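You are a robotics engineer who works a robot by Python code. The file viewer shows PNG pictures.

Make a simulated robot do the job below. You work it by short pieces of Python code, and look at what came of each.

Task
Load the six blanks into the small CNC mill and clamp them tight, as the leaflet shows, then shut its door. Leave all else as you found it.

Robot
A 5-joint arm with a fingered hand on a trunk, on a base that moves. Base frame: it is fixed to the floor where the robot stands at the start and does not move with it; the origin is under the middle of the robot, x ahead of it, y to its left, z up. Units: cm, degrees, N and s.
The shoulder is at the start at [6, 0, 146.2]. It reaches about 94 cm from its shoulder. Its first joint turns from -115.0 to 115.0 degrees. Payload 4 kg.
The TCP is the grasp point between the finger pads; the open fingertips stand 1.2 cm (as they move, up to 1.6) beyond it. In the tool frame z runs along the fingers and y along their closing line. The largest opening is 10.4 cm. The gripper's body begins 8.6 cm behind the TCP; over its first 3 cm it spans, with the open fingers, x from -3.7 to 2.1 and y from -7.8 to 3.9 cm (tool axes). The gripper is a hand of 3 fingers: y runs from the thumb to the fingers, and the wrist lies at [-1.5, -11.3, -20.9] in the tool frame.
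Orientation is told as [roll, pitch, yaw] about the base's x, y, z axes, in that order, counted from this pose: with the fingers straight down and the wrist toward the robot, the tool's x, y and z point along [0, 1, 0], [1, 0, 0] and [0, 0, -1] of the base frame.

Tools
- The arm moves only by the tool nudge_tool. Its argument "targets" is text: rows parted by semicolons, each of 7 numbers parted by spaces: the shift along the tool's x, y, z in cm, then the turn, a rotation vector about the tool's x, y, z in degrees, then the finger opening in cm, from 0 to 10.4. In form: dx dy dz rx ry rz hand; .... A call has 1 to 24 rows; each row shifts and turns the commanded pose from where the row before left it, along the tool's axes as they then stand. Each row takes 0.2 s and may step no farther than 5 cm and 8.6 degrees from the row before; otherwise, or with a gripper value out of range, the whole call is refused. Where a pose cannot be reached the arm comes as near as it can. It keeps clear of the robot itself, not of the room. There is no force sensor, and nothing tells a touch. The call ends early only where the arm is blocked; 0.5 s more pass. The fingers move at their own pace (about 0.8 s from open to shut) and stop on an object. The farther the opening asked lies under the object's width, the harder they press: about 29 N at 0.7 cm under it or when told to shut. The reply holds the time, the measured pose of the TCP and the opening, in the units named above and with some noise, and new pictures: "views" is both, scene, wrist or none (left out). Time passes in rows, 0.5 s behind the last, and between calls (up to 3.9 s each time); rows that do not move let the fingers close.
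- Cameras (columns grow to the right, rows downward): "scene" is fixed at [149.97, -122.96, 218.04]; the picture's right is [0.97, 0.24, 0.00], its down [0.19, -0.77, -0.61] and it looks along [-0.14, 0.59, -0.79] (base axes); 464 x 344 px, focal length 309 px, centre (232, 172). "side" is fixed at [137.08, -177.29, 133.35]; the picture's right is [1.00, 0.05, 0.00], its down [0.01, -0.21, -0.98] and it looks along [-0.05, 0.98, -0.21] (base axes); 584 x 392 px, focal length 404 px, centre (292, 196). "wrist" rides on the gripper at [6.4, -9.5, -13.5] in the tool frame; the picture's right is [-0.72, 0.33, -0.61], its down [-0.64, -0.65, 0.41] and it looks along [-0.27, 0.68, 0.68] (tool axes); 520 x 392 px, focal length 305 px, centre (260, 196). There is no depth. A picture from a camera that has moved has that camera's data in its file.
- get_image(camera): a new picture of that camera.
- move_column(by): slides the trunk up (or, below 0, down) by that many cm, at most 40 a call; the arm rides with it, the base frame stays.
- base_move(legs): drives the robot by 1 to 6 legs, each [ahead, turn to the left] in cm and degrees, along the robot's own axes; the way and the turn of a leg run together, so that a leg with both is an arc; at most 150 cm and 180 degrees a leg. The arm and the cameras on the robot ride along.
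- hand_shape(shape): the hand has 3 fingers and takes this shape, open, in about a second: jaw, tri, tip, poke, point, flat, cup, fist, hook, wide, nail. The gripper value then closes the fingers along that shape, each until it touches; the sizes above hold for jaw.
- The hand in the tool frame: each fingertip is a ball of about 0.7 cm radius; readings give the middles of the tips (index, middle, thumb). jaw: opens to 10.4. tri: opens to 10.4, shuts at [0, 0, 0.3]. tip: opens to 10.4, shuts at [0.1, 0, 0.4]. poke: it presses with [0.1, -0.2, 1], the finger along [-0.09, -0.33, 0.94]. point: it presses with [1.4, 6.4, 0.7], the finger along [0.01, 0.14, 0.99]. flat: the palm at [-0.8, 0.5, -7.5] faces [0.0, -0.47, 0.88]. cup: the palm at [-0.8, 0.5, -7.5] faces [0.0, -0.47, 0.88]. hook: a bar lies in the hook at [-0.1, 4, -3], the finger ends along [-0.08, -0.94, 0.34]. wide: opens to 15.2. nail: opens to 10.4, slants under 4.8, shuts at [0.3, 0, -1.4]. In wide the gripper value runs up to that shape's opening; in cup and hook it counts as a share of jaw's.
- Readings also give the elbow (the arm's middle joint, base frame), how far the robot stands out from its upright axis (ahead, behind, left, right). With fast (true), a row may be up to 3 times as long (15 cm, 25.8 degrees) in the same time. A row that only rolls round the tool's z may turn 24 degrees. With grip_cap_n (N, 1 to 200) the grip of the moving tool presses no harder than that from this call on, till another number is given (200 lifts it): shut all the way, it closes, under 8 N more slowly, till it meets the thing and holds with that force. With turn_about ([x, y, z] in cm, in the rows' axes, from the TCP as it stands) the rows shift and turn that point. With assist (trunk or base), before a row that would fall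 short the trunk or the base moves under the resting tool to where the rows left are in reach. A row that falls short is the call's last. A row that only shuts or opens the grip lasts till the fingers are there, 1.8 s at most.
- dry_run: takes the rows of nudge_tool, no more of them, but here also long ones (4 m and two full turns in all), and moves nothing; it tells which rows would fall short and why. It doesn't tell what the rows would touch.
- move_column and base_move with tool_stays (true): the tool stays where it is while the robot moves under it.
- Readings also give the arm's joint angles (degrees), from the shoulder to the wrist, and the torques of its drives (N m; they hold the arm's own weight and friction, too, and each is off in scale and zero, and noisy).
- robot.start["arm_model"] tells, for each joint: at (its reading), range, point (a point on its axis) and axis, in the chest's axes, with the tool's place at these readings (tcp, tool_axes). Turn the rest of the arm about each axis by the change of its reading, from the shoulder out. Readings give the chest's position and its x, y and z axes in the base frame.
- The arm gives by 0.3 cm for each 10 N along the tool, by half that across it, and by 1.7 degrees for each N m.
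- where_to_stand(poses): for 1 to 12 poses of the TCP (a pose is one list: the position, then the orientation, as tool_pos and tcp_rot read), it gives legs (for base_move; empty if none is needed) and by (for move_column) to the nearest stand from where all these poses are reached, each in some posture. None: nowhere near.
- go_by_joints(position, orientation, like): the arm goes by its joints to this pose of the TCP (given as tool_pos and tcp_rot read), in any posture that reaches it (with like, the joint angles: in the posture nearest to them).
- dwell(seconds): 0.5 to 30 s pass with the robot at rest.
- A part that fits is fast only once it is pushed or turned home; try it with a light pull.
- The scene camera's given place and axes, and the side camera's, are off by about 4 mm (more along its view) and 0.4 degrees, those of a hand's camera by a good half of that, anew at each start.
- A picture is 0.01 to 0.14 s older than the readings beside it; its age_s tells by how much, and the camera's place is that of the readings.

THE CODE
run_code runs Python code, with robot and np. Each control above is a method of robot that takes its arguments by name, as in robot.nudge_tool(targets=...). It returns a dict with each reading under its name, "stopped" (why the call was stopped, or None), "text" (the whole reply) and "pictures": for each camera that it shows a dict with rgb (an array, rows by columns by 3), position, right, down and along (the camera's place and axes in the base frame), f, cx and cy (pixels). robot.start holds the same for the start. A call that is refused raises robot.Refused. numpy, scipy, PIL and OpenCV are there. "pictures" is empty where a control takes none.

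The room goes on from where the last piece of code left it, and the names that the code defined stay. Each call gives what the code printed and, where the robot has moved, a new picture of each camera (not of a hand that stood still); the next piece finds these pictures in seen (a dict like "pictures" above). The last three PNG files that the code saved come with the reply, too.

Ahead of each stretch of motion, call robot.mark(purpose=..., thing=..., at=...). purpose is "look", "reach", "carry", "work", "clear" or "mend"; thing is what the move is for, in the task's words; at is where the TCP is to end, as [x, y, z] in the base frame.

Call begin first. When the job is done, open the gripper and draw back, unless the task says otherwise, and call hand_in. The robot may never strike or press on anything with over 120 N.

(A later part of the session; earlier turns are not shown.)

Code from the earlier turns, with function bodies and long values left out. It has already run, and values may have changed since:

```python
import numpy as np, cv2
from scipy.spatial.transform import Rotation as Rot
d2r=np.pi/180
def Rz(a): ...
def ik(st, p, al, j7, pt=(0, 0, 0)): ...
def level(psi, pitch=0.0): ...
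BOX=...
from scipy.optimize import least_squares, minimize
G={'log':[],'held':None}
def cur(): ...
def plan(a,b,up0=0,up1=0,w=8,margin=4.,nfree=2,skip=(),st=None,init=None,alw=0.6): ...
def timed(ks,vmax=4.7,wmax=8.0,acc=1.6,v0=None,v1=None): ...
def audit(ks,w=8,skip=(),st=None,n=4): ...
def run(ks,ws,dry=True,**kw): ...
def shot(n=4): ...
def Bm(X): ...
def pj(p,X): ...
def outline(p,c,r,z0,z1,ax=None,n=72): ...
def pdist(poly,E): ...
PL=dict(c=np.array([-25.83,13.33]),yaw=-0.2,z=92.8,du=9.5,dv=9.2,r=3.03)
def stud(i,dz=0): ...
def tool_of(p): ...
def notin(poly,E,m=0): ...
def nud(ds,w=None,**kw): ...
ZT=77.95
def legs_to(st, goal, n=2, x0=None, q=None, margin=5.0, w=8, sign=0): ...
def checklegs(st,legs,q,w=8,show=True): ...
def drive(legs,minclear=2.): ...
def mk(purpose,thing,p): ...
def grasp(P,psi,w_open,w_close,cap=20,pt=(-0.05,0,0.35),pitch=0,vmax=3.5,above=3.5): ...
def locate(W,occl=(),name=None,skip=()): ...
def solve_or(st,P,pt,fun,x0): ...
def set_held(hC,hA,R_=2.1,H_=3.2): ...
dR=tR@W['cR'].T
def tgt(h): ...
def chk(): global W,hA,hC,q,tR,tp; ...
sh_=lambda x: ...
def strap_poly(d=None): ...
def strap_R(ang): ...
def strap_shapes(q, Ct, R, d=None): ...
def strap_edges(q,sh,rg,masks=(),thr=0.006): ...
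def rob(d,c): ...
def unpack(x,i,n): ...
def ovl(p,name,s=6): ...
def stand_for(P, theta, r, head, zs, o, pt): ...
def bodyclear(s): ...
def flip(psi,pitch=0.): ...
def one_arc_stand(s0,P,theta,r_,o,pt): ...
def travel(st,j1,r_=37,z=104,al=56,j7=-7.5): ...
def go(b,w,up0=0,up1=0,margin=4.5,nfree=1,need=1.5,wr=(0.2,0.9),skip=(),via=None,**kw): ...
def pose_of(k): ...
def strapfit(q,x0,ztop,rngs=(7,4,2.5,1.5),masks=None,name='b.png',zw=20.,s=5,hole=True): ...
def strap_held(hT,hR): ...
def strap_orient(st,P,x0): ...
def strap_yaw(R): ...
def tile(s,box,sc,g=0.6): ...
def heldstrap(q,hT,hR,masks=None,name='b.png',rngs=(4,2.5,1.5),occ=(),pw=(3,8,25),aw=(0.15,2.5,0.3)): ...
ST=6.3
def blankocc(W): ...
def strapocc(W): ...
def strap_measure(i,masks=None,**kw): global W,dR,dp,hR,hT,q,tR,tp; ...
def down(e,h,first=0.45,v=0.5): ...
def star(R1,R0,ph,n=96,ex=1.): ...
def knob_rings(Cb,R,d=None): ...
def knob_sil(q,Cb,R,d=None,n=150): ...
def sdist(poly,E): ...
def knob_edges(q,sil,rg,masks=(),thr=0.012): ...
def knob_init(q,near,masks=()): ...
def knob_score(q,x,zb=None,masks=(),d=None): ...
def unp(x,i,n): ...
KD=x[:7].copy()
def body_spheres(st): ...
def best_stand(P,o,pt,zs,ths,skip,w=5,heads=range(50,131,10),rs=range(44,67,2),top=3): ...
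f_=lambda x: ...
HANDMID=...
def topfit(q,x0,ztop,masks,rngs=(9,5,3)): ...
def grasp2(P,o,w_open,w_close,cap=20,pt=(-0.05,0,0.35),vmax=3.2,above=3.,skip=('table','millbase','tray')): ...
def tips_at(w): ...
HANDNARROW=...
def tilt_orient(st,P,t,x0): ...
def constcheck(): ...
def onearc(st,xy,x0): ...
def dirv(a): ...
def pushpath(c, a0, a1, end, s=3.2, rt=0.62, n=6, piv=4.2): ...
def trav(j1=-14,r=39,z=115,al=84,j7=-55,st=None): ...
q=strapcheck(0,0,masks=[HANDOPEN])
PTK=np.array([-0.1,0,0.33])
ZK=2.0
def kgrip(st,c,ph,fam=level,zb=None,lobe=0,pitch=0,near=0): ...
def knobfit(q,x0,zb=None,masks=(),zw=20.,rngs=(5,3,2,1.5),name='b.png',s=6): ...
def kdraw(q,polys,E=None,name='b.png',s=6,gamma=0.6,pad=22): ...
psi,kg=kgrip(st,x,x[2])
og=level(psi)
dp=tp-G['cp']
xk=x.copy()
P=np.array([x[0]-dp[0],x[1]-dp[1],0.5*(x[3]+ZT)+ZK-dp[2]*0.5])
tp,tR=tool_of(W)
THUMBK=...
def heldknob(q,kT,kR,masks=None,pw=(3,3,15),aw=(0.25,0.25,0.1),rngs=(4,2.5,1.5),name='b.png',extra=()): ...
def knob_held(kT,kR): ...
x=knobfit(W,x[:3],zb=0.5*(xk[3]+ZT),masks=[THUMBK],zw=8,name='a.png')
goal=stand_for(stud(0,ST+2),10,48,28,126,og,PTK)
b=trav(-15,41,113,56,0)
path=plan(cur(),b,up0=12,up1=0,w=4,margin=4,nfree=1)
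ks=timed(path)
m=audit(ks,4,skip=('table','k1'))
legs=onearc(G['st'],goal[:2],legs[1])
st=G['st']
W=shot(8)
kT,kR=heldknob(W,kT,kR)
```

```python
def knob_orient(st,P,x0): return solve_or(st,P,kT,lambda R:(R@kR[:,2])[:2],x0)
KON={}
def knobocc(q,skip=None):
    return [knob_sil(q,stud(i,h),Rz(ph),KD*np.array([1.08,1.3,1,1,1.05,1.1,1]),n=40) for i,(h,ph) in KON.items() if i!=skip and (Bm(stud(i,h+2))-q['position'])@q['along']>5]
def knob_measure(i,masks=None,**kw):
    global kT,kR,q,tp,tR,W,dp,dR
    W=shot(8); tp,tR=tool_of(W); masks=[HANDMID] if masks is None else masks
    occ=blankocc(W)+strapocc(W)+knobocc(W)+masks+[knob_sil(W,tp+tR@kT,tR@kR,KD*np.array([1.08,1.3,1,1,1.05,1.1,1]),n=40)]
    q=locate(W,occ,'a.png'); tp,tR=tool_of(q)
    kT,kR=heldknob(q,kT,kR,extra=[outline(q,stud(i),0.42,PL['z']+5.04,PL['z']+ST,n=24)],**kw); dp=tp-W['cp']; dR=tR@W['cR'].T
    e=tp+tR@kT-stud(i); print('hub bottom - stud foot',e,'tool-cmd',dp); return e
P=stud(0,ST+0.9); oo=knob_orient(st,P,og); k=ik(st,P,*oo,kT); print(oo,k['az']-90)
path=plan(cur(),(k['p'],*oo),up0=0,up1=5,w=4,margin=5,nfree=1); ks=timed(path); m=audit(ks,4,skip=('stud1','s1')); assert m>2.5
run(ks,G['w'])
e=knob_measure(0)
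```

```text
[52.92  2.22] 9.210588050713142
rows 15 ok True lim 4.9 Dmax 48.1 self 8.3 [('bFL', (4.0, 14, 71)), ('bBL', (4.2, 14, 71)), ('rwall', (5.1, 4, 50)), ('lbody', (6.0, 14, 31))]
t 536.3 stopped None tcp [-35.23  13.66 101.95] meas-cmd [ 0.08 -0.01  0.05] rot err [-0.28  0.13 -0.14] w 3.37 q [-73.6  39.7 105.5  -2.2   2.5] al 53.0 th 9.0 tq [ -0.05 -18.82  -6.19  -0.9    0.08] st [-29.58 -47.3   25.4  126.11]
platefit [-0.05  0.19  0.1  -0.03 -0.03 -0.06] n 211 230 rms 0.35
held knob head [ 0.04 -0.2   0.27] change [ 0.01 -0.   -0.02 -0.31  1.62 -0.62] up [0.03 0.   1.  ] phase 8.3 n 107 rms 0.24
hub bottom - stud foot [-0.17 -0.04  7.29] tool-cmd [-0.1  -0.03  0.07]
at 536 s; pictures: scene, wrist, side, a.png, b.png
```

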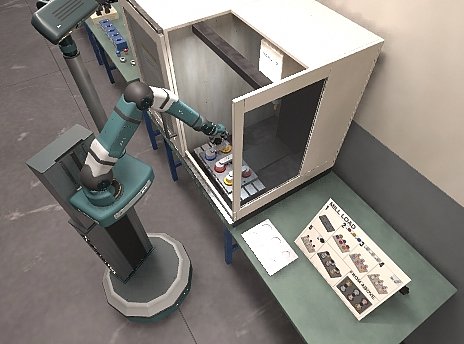

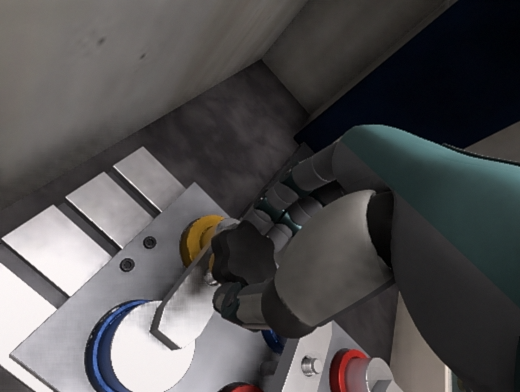

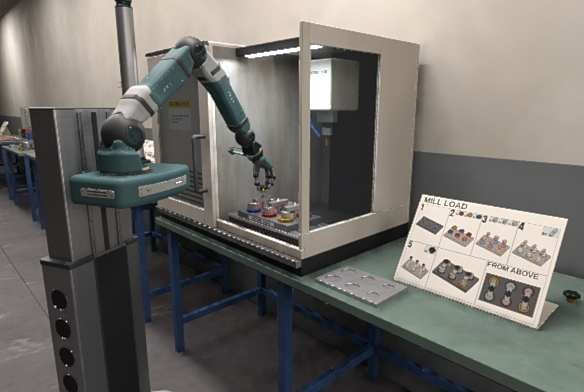

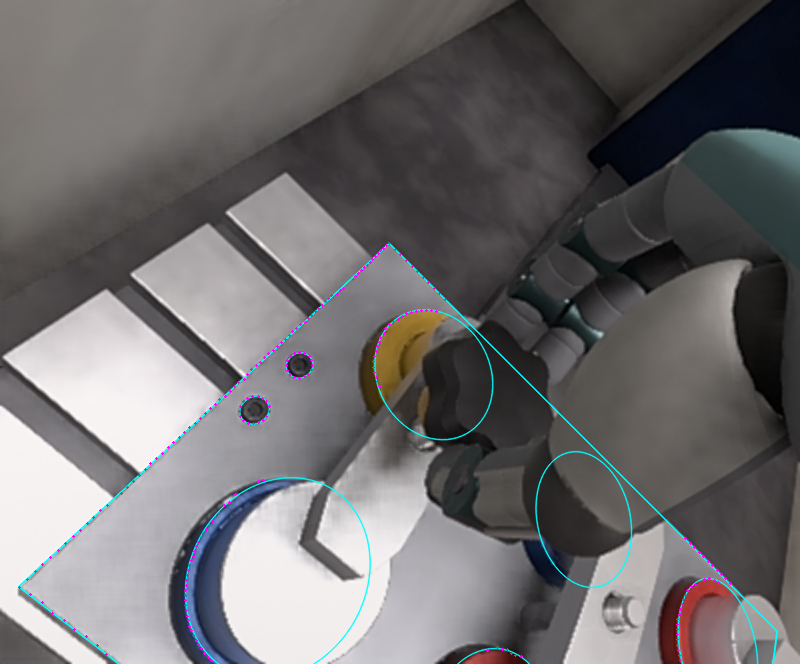

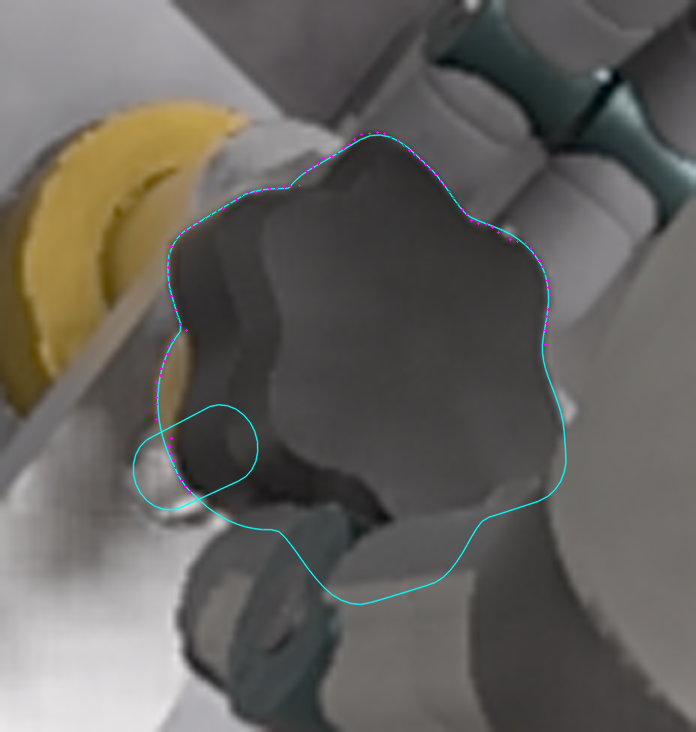

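```python
oo=knob_orient(st,P,oo); print(oo)
def kpose(i,h,o,off=(0,0)): return ik(G['st'],stud(i,h)-dp+[off[0],off[1],0],*o,kT)
run([kpose(0,ST+0.6,oo),kpose(0,ST+0.2,oo)],G['w'])
e=knob_measure(0)
```

```text
[53.25 -0.48]
t 537.1 stopped None tcp [-35.22  13.57 101.25] meas-cmd [-0.01 -0.14  0.14] rot err [-0.06  0.08 -0.16] w 3.3 q [-73.6  40.6 105.1  -2.4  -0.3] al 53.3 th 9.0 tq [  0.52 -18.8   -6.26  -0.85   0.07] st [-29.58 -47.3   25.4  126.11]
platefit [-0.03  0.09  0.15 -0.06 -0.06 -0.14] n 222 236 rms 0.35
held knob head [ 0.1  -0.24  0.26] change [ 0.06 -0.05 -0.01  0.01 -0.76  1.22] up [-0.01 -0.    1.  ] phase 9.3 n 108 rms 0.26
hub bottom - stud foot [ 0.01 -0.11  6.59] tool-cmd [-0.06 -0.09  0.15]
at 537 s; pictures: scene, wrist, side, a.png, b.png
```

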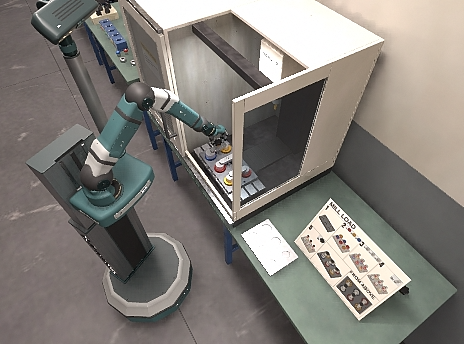

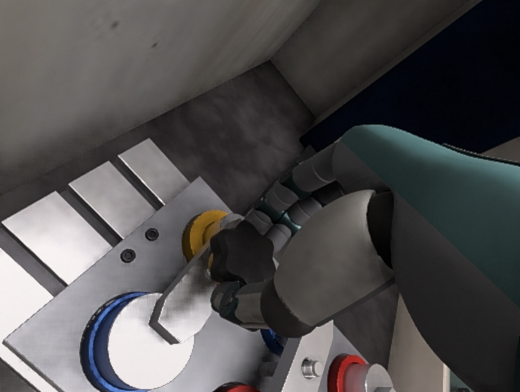

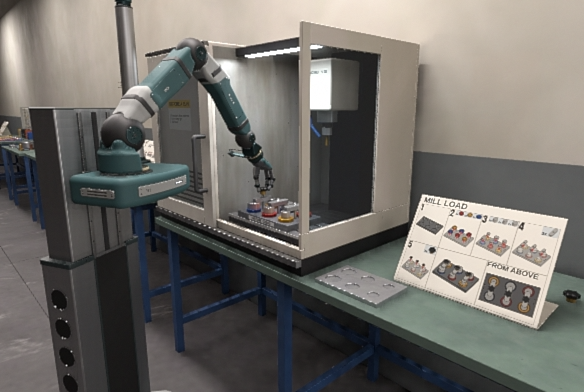

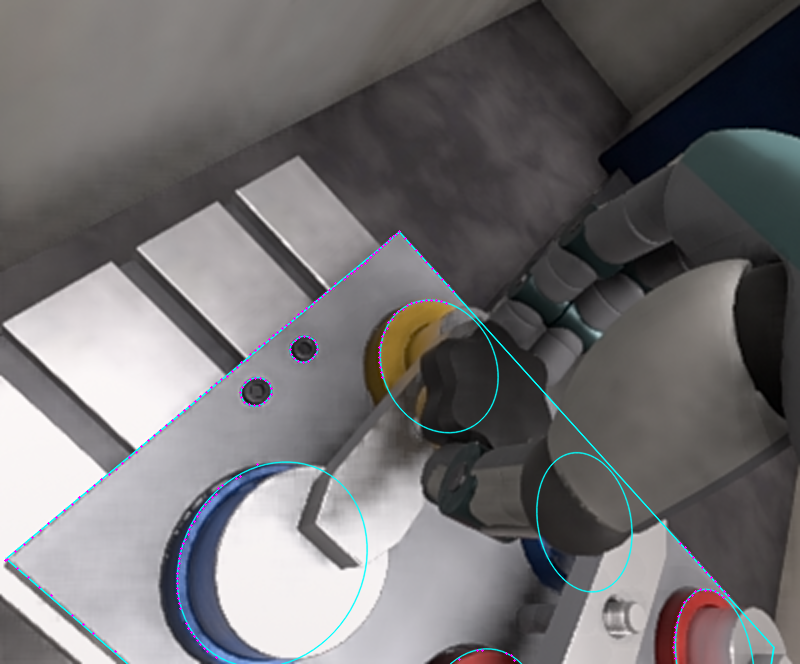

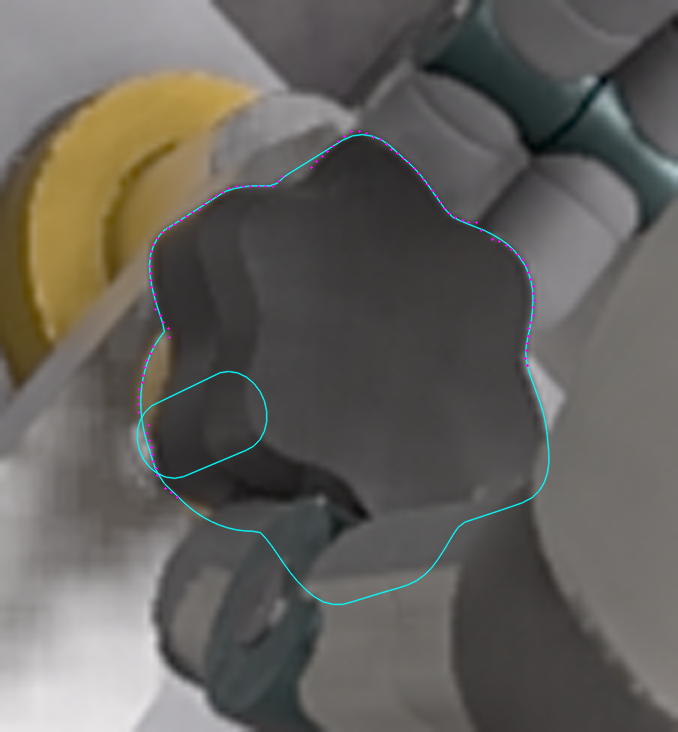

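```python
def tqs(n=6):
    return G['r']['joint torques']
run([kpose(0,ST+0.1,oo),kpose(0,ST-0.15,oo),kpose(0,ST-0.35,oo)],G['w'])
e=knob_measure(0); print(G['r']['fingertips'])
```

```text
t 538.2 stopped None tcp [-35.32  13.54 100.54] meas-cmd [-0.09 -0.29  0.07] rot err [-0.06  0.08 -0.16] w 3.23 q [-73.6  41.5 104.9  -3.1  -0.3] al 53.3 th 9.0 tq [  2.94 -17.92  -6.25  -1.    -0.11] st [-29.58 -47.3   25.43 126.11]
platefit [-0.11  0.15  0.19 -0.08  0.06 -0.03] n 212 222 rms 0.36
held knob head [ 0.13 -0.28  0.27] change [ 0.03 -0.04  0.   -0.55  0.7  -0.2 ] up [-0.   -0.01  1.  ] phase 9.5 n 104 rms 0.26
hub bottom - stud foot [-0.07 -0.08  5.96] tool-cmd [-0.08 -0.14  0.17]
[[0.47, 2.17, 0.42], [-1.03, 2.05, 0.27], [0.15, -2.55, 0.31]]
at 538 s; pictures: scene, wrist, side, a.png, b.png
```

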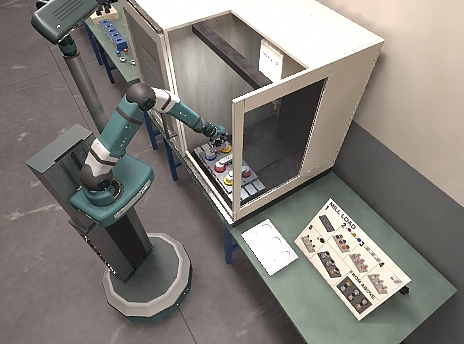

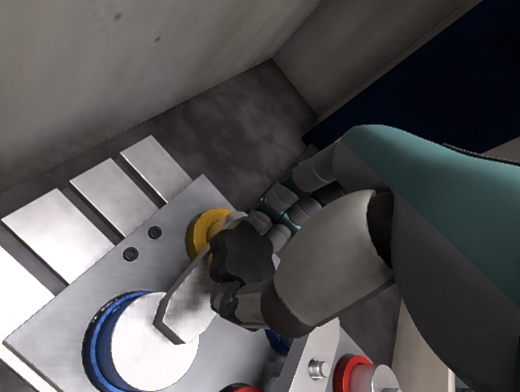

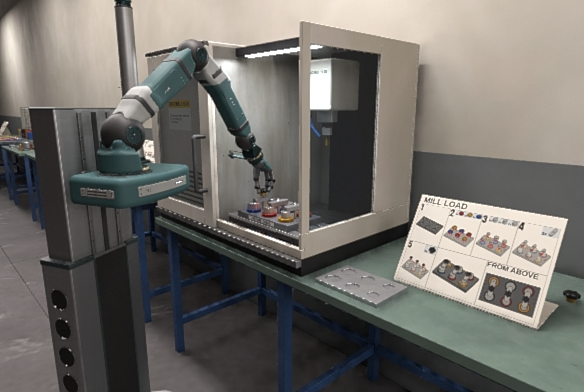

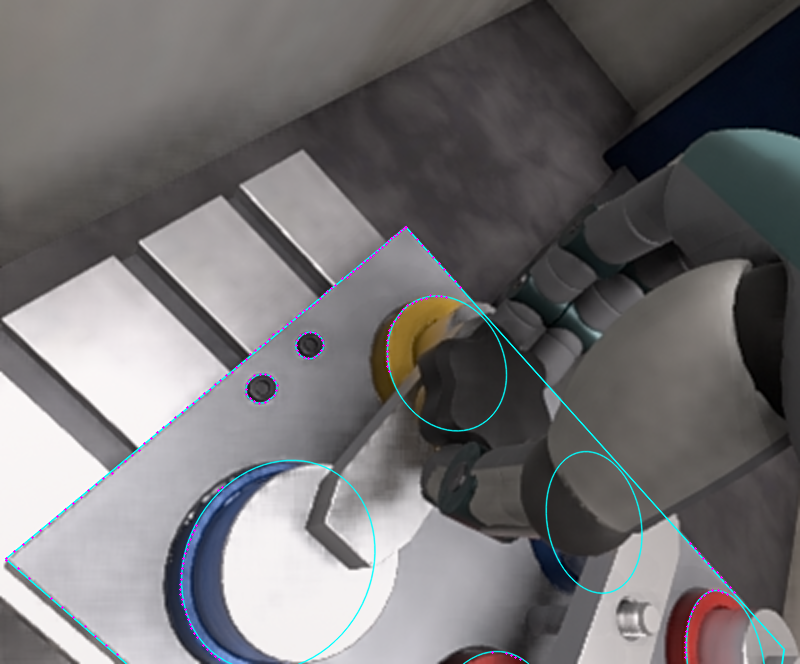

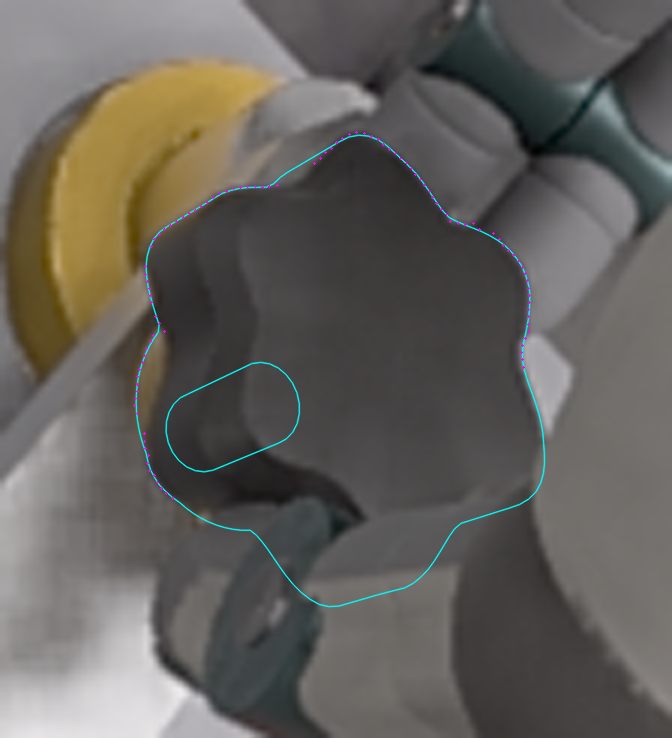

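```python
nud([(-0.04,-0.06,-0.2),(-0.03,-0.03,-0.15)])
e=knob_measure(0); print(G['r']['fingertips'])
```

```text
t 538.8 stopped None tcp [-35.29  13.61 100.51] meas-cmd [ 0.01 -0.12  0.39] rot err [ 0.3   0.34 -0.24] w 3.24 q [-73.7  41.6 104.9  -3.5  -0.1] al 53.0 th 9.1 tq [  0.75 -14.27  -3.84  -0.04  -0.03] st [-29.58 -47.32  25.42 126.1 ]
platefit [ 0.06  0.08  0.34 -0.03  0.11 -0.15] n 194 213 rms 0.37
held knob head [ 0.1  -0.26  0.25] change [-0.03  0.03 -0.02 -0.34  0.02 -0.32] up [ 0.01 -0.02  1.  ] phase 9.8 n 102 rms 0.24
hub bottom - stud foot [-0.04 -0.17  6.06] tool-cmd [ 0.   -0.19  0.6 ]
[[0.47, 2.17, 0.42], [-1.05, 2.11, 0.29], [0.15, -2.55, 0.31]]
at 539 s; pictures: scene, wrist, side, a.png, b.png
```

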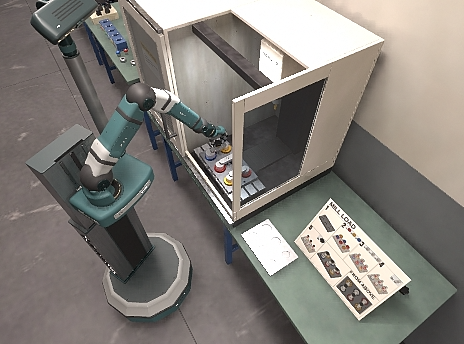

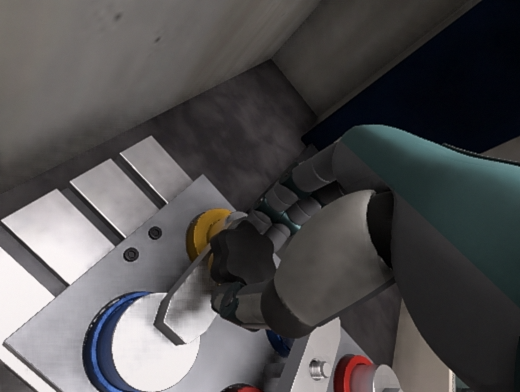

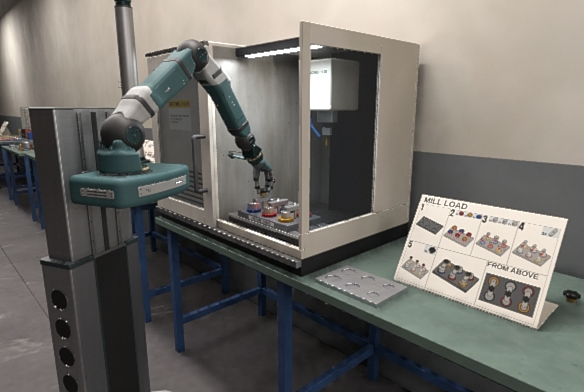

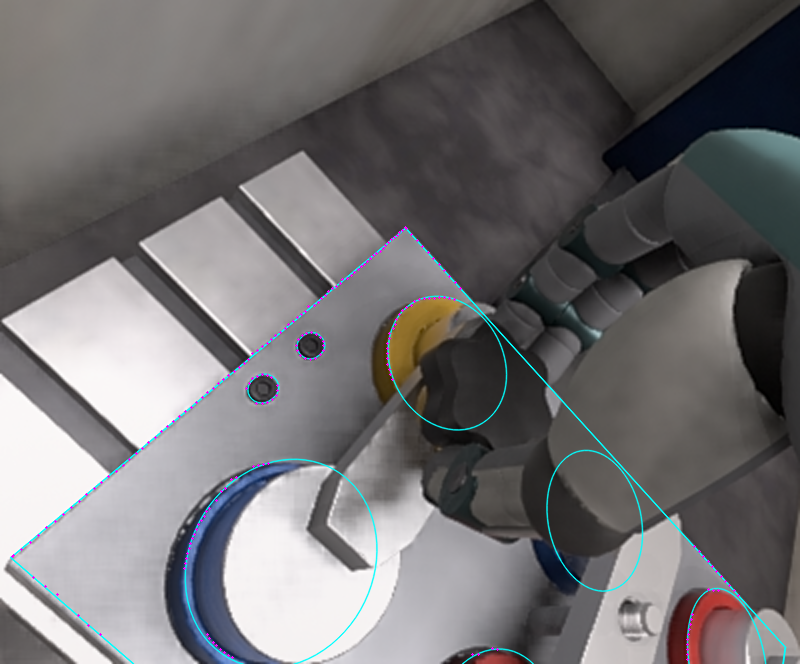

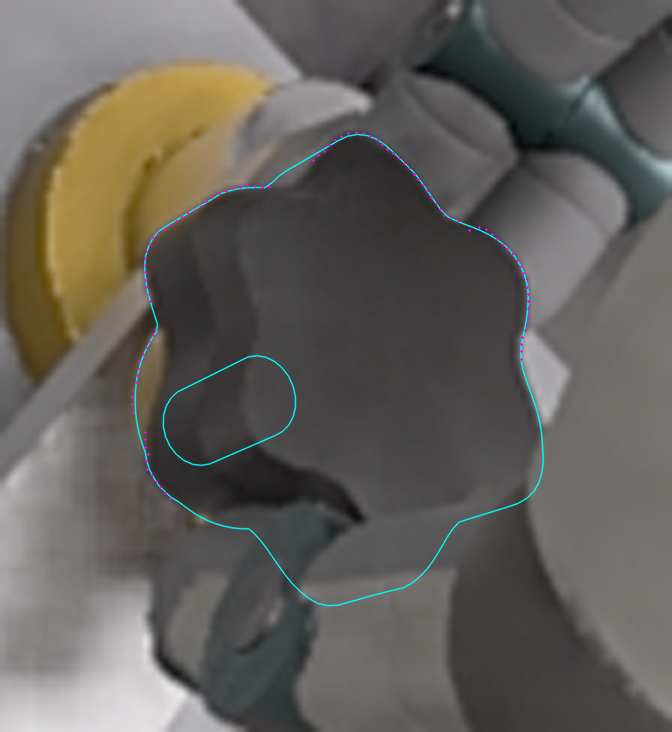

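```python
hc=kT+kR[:,2]*ZK; print(hc)
C0=G['cp']+G['cR']@hc+[0,0,0.17]; print(C0-stud(0))
def kturn(C,psis,dz=0.,pt=None,fam=level):
    pt=hc if pt is None else pt; n=len(psis)
    return [ik(G['st'],C+[0,0,dz*(j+1)/n],*fam(p_),pt) for j,p_ in enumerate(psis)]
mk('work','star knob',C0)
run(kturn(C0,[0,-4,-10,-15]),G['w'],grip_cap_n=8)
e=knob_measure(0,aw=(0.03,0.03,0.03),rngs=(7,4,2.5,1.5)); print(G['r']['fingertips'])
```

```text
[ 0.1  -0.26  0.25]
[-0.03 -0.02  7.63]
t 540.0 stopped None tcp [-35.25  13.59 100.5 ] meas-cmd [-0.08 -0.12  0.24] rot err [-0.   -0.05  0.11] w 3.41 q [-72.6  41.3 107.5  -7.3  18.8] al 51.5 th 8.0 tq [  0.85 -16.65  -4.19  -0.35  -0.03] st [-29.58 -47.33  25.42 126.09]
platefit [-0.05  0.01 -0.02  0.03 -0.16 -0.06] n 198 210 rms 0.34
held knob head [ 0.07 -0.31  0.26] change [ -0.03  -0.05   0.01  -0.76 -12.45  -3.58] up [-0.02 -0.04  1.  ] phase 57.2 n 96 rms 0.22
hub bottom - stud foot [-0.06 -0.01  5.92] tool-cmd [-0.09 -0.02  0.3 ]
[[0.47, 2.17, 0.42], [-1.06, 2.2, 0.29], [-0.11, -2.67, 0.33]]
at 540 s; pictures: scene, wrist, side, a.png, b.png
```

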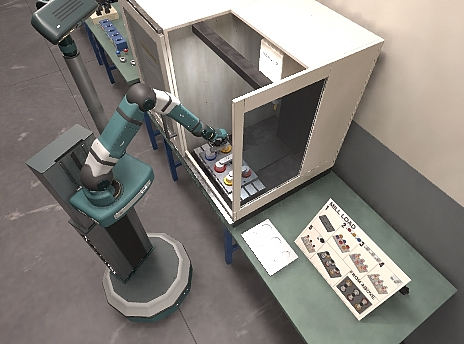

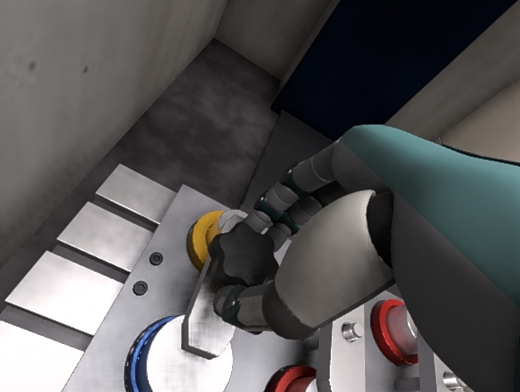

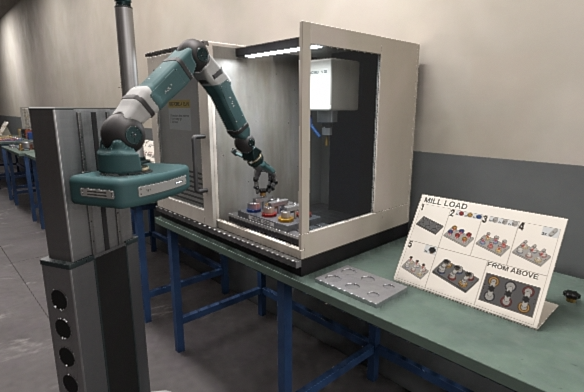

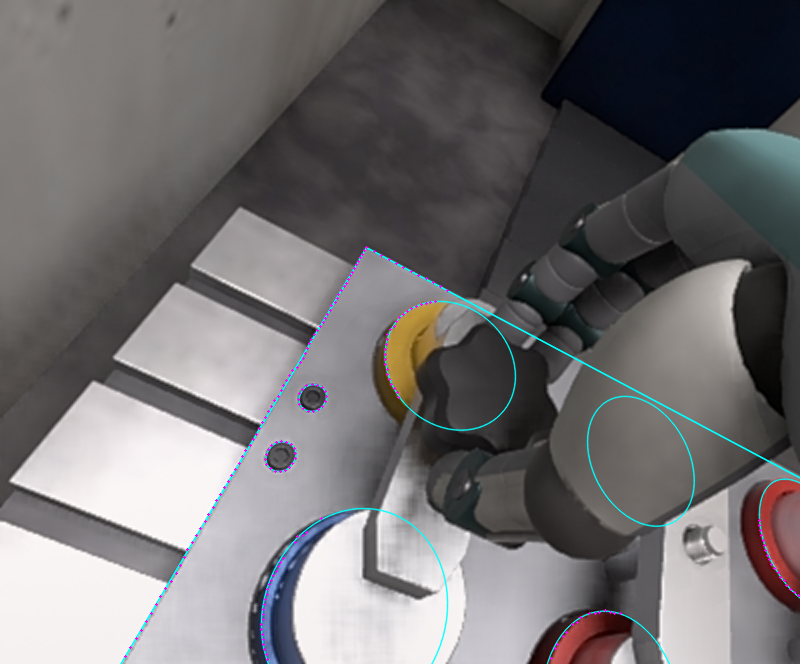

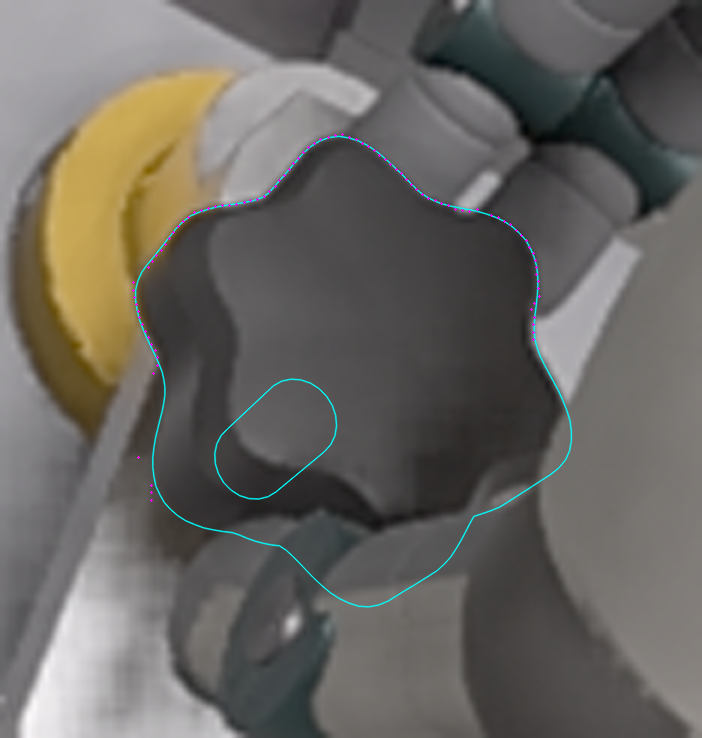

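```python
def free_knob(i,ph,h,masks=None,zw=1.0,fix=False,rngs=(5,3,2,1.5)):
    global q,W,tp,tR,dp
    W=shot(8); masks=[HANDMID] if masks is None else masks; KON[i]=(h,ph)
    q=locate(W,blankocc(W)+strapocc(W)+knobocc(W)+masks,'a.png'); tp,tR=tool_of(q); dp=tp-W['cp']
    best=None
    for p_ in (ph,ph+15,ph+30,ph-15):
        x=np.array([0,0,p_,h],float); f=lambda x:knob_sil(q,stud(i,x[3])+[x[0],x[1],0],Rz(x[2]))
        for rg in rngs:
            E=knob_edges(q,f(x),rg,[THUMBK])
            x=least_squares(lambda x:np.r_[rob(pdist(f(x),E),max(rg/3,0.5)),(200 if fix else 12)*x[:2],zw*(x[3]-h)],x,x_scale=[1,1,20,1]).x
        d=pdist(f(x),E); sc=np.sum(np.exp(-(d/0.6)**2))
        if best is None or sc>best[0]: best=(sc,x,E,d)
    sc,x,E,d=best; x[2]%=60; KON[i]=(x[3],x[2])
    print('knob off',x[:2].round(2),'phase %.1f hub bottom %.2f'%(x[2],x[3]),'n',len(E),'score %.0f'%sc,'rms %.2f'%np.sqrt(np.mean(d[abs(d)<1]**2)),'dp',dp.round(2))
    kdraw(q,[f(x)],E); return x
ks=kturn(C0,[-20,-25,-29,-32],dz=-0.03)
run(ks+[ks[-1]],[G['w']]*4+[5.2])
x=free_knob(0,40,5.9); print(G['r']['fingertips'])
```

```text
t 541.8 stopped None tcp [-34.97  13.5  100.21] meas-cmd [ 0.09 -0.12  0.03] rot err [ 0.05 -0.12 -0.13] w 5.11 q [-71.5  42.  113.8 -20.9  41.5] al 44.9 th 6.9 tq [  0.56 -17.55  -5.38  -0.91   0.01] st [-29.58 -47.34  25.41 126.09]
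platefit [ 0.02  0.12  0.    0.12  0.03 -0.  ] n 158 165 rms 0.33
knob off [-0.07 -0.09] phase 40.4 hub bottom 5.86 n 115 score 92 rms 0.33 dp [ 0.13  0.01 -0.02]
[[0.57, 3.28, 0.41], [-1.11, 3.29, 0.24], [0.0, -3.42, 0.3]]
at 542 s; pictures: scene, wrist, side, a.png, b.png
```

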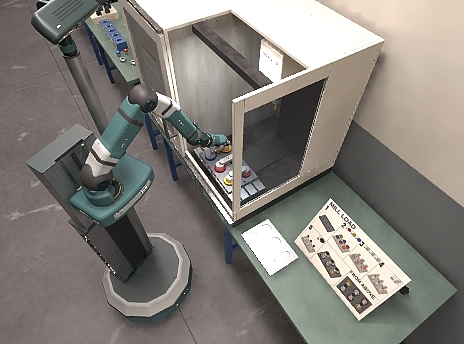

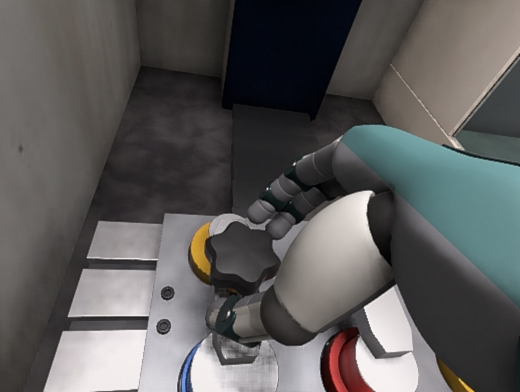

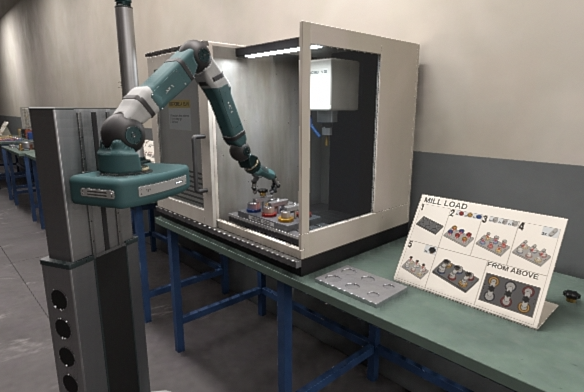

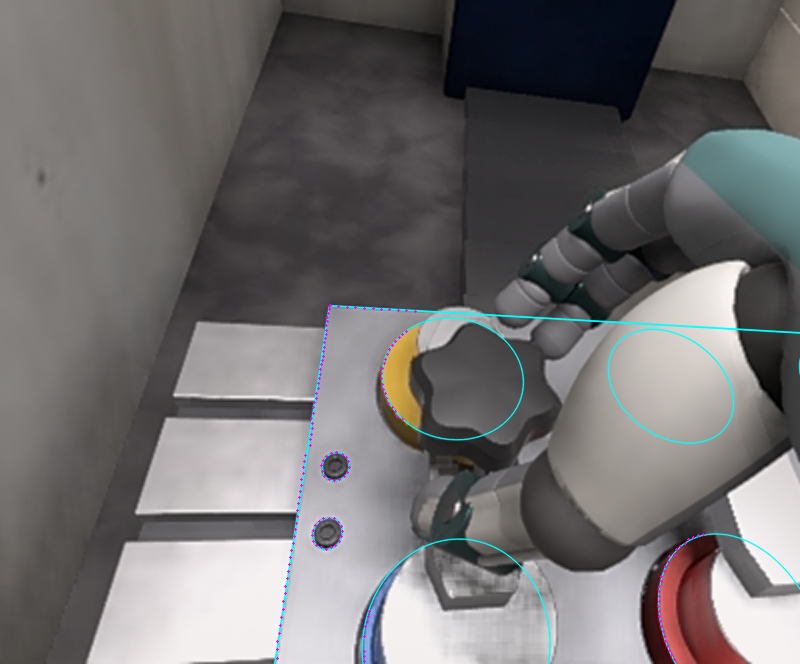

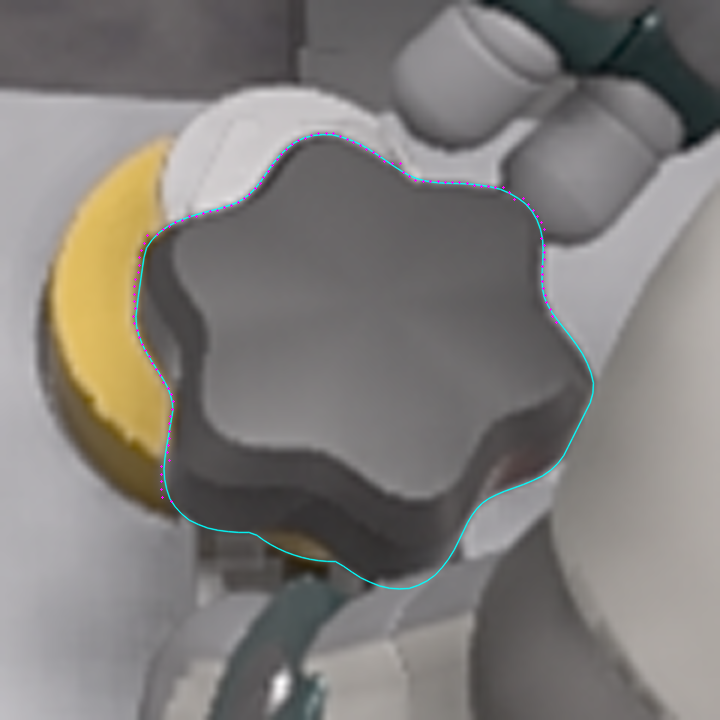

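```python
PTH=np.array([0,-3.38,0.3]); DP0=np.array([-0.07,-0.07,0.1]); KOFF=np.array([-0.04,-0.05,0])
def thumb_at(i,a,r,z,o,pt=None):
    return ik(G['st'],stud(i,z)+KOFF-DP0+[r*np.cos(a*d2r),r*np.sin(a*d2r),0],*o,PTH if pt is None else pt)
def orbit(i,a0,deg,z0,z1,o,r=2.42,step=20.,pt=None):
    n=int(round(deg/step)); return [thumb_at(i,a0-deg*(j+1)/n,r,z0+(z1-z0)*(j+1)/n,o,pt) for j in range(n)]
a0=x[2]+30-180; o0=level(0)
th=G['cp']+G['cR']@PTH+DP0-stud(0)-KOFF; ac=np.degrees(np.arctan2(th[1],th[0])); rc=np.hypot(*th[:2]); print(a0,ac,rc,th)
ks=[thumb_at(0,ac+(a0-ac)*f,rc+(2.45-rc)*f**3,th[2]+(7.75-th[2])*f,level(-32*(1-f))) for f in (0.17,0.35,0.53,0.71,0.87,1)]
ks+=orbit(0,a0,360,7.75,7.42,o0); audit(ks,5.2,skip=('stud1','s1'))
mk('work','star knob',ks[-1]['p']); run(ks,5.2)
x=free_knob(0,x[2],5.55); print(G['r']['fingertips'],tp+tR@np.array(G['r']['fingertips'][2])-stud(0))
```

```text
-109.58975909902777 -114.38119259931152 3.181478409749857 [-1.31 -2.9   7.61]
rows 24 ok True lim 35.7 Dmax 53.9 self 7.5 [('bBL', (1.3, 17, 71)), ('bFL', (2.9, 0, 71)), ('lbody', (3.4, 9, 31)), ('s2', (4.6, 18, 65))]
t 547.0 stopped None tcp [-36.68  14.43 100.02] meas-cmd [ 0.04 -0.11 -0.01] rot err [ 0.02 -0.1   0.17] w 5.27 q [-74.8  43.3 102.6  -2.9  -0.2] al 53.0 th 10.2 tq [  0.29 -19.16  -7.41  -1.36  -0.05] st [-29.58 -47.35  25.43 126.09]
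platefit [-0.    0.12  0.09  0.    0.04  0.04] n 191 211 rms 0.40
knob off [-0.02  0.01] phase 36.7 hub bottom 5.53 n 55 score 38 rms 0.36 dp [ 0.01 -0.1   0.05]
[[0.57, 3.28, 0.41], [-1.11, 3.29, 0.24], [0.09, -3.53, 0.29]] [-0.82 -2.52  7.38]
at 547 s; pictures: scene, wrist, side, a.png, b.png
```

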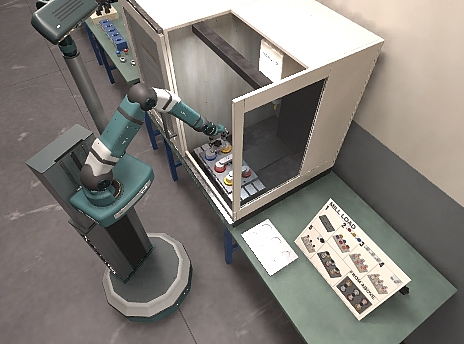

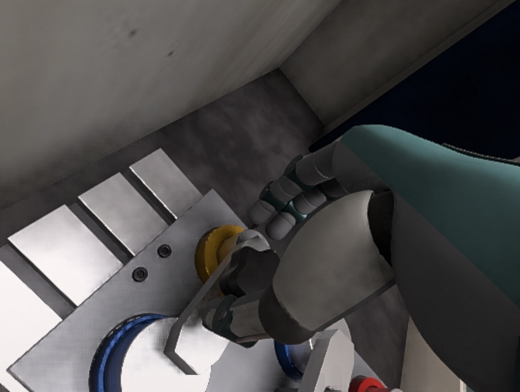

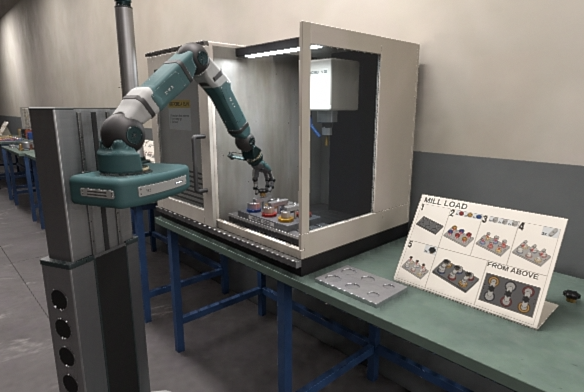

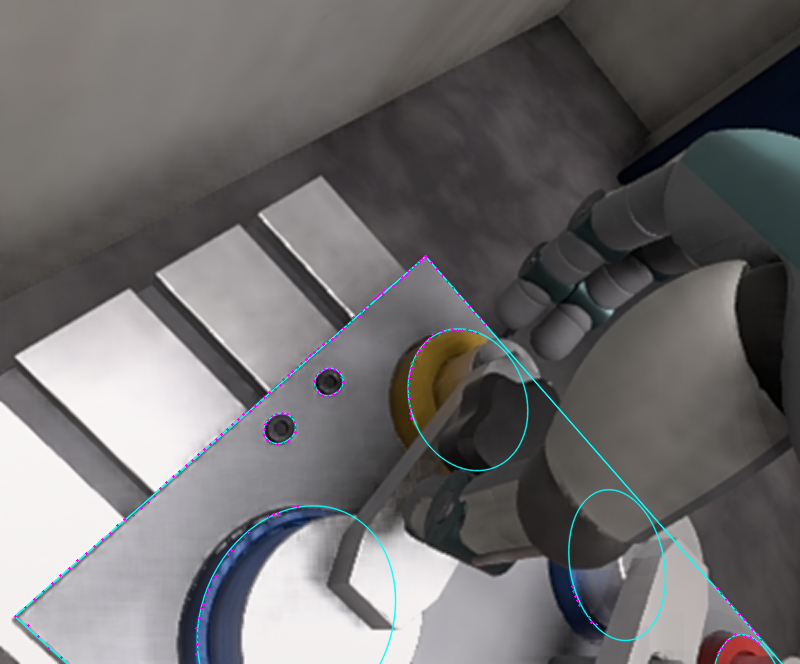

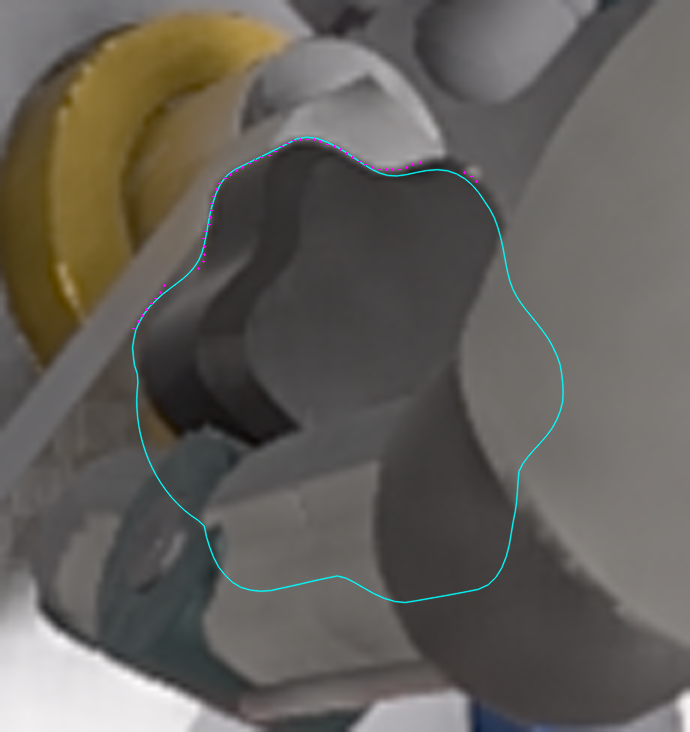

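```python
def kscan(q,i,masks,hs=np.arange(4.9,6.1,0.05),phs=np.arange(0,60,2.),off=None):
    import cv2
    off=KOFF if off is None else off
    g=cv2.GaussianBlur(np.asarray(q['rgb'],np.float32).mean(2)**0.6,(0,0),0.7); from scipy.ndimage import map_coordinates as mc
    S=np.zeros((len(hs),len(phs)))
    for a,h in enumerate(hs):
        for b,p_ in enumerate(phs):
            s=knob_sil(q,stud(i,h)+off,Rz(p_),n=120); t=np.roll(s,-1,0)-np.roll(s,1,0); nr=np.c_[t[:,1],-t[:,0]]/np.linalg.norm(t,axis=1)[:,None]
            ok=np.ones(len(s),bool)
            for m in masks: ok&=notin(m,s,1)
            gi=mc(g,(s-nr*0.9-0.5).T[::-1],order=1); go_=mc(g,(s+nr*0.9-0.5).T[::-1],order=1)
            S[a,b]=np.sum(np.minimum(abs(go_-gi),2.0)[ok])
    a,b=np.unravel_index(S.argmax(),S.shape); return hs[a],phs[b],S
h_,p_,S=kscan(q,0,[THUMBK]); print(h_,p_,S.max(1).round(0))
def kfit(q,i,ph,h,masks,pw=12,zw=0.5,rngs=(2.5,2,1.5)):
    x=np.array([KOFF[0],KOFF[1],ph,h],float); f=lambda x:knob_sil(q,stud(i,x[3])+[x[0],x[1],0],Rz(x[2]))
    for rg in rngs:
        E=knob_edges(q,f(x),rg,masks)
        x=least_squares(lambda x:np.r_[rob(pdist(f(x),E),max(rg/3,0.5)),pw*(x[:2]-KOFF[:2]),zw*(x[3]-h)],x,x_scale=[1,1,20,1]).x
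    d=pdist(f(x),E); x[2]%=60; print('knob off',x[:2].round(2),'phase %.1f hub bottom %.2f'%(x[2],x[3]),'n',len(E),'rms %.2f'%np.sqrt(np.mean(d[abs(d)<1]**2)))
    top=pj(q,knob_rings(stud(i,x[3])+[x[0],x[1],0],Rz(x[2]))[8]); kdraw(q,[f(x),top],E); return x
x=kfit(q,0,p_,h_,[THUMBK])
```

```text
5.6999999999999975 36.0 [39. 41. 43. 42. 44. 45. 45. 45. 47. 51. 57. 62. 63. 65. 65. 66. 68. 65. 63. 60. 59. 58. 55. 55.]
knob off [-0.03 -0.04] phase 41.6 hub bottom 5.72 n 56 rms 0.18
at 547 s; pictures: b.png
```

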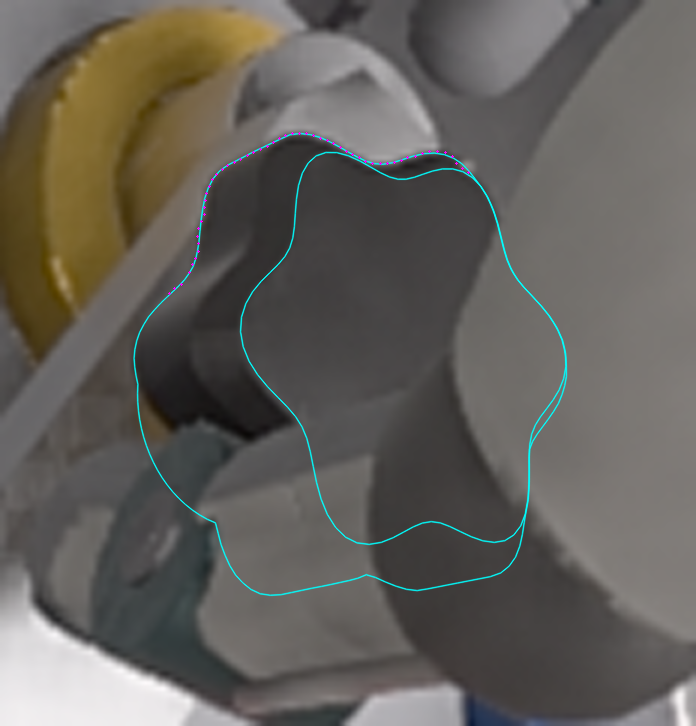

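```python
def look_knob(i,h,masks=None,hand=None,span=0.6):
    global q,W,tp,tR,dp
    W=shot(8); masks=[THUMBK] if masks is None else masks; KON[i]=(h,KON.get(i,(0,0))[1])
    q=locate(W,blankocc(W)+strapocc(W)+knobocc(W)+([HANDMID] if hand is None else hand),'a.png'); tp,tR=tool_of(q); dp=tp-W['cp']
    h_,p_,S=kscan(q,i,masks,hs=np.arange(max(h-span,4.8),h+span,0.06),phs=np.arange(0,60,3.))
    xs=[kfit(q,i,p_+d_,h_,masks,rngs=(3,2.5,2,1.5)) for d_ in (0,)]; x=xs[0]; KON[i]=(x[3],x[2])
    print('scan',round(h_,2),p_,'dp',dp.round(2),'tips',G['r']['fingertips']); return x
ks=orbit(0,a0,720,7.6,7.3,o0,r=2.48,step=30)
run(ks,5.2)
x=look_knob(0,5.4)
```

```text
t 552.3 stopped None tcp [-36.86  14.46 100.01] meas-cmd [-0.12 -0.02  0.1 ] rot err [-0.02  0.1  -0.16] w 5.35 q [-75.   43.3 102.6  -2.8   0.2] al 53.1 th 10.4 tq [  0.38 -19.4   -7.52  -1.2    0.05] st [-29.58 -47.35  25.42 126.09]
platefit [ 0.13  0.09  0.2  -0.02  0.07 -0.03] n 188 207 rms 0.39
knob off [-0.02 -0.06] phase 9.5 hub bottom 5.61 n 60 rms 0.18
scan 5.58 12.0 dp [-0.13 -0.15  0.16] tips [[0.57, 3.28, 0.41], [-1.11, 3.29, 0.24], [-0.02, -3.57, 0.27]]
at 552 s; pictures: scene, wrist, side, a.png, b.png
```

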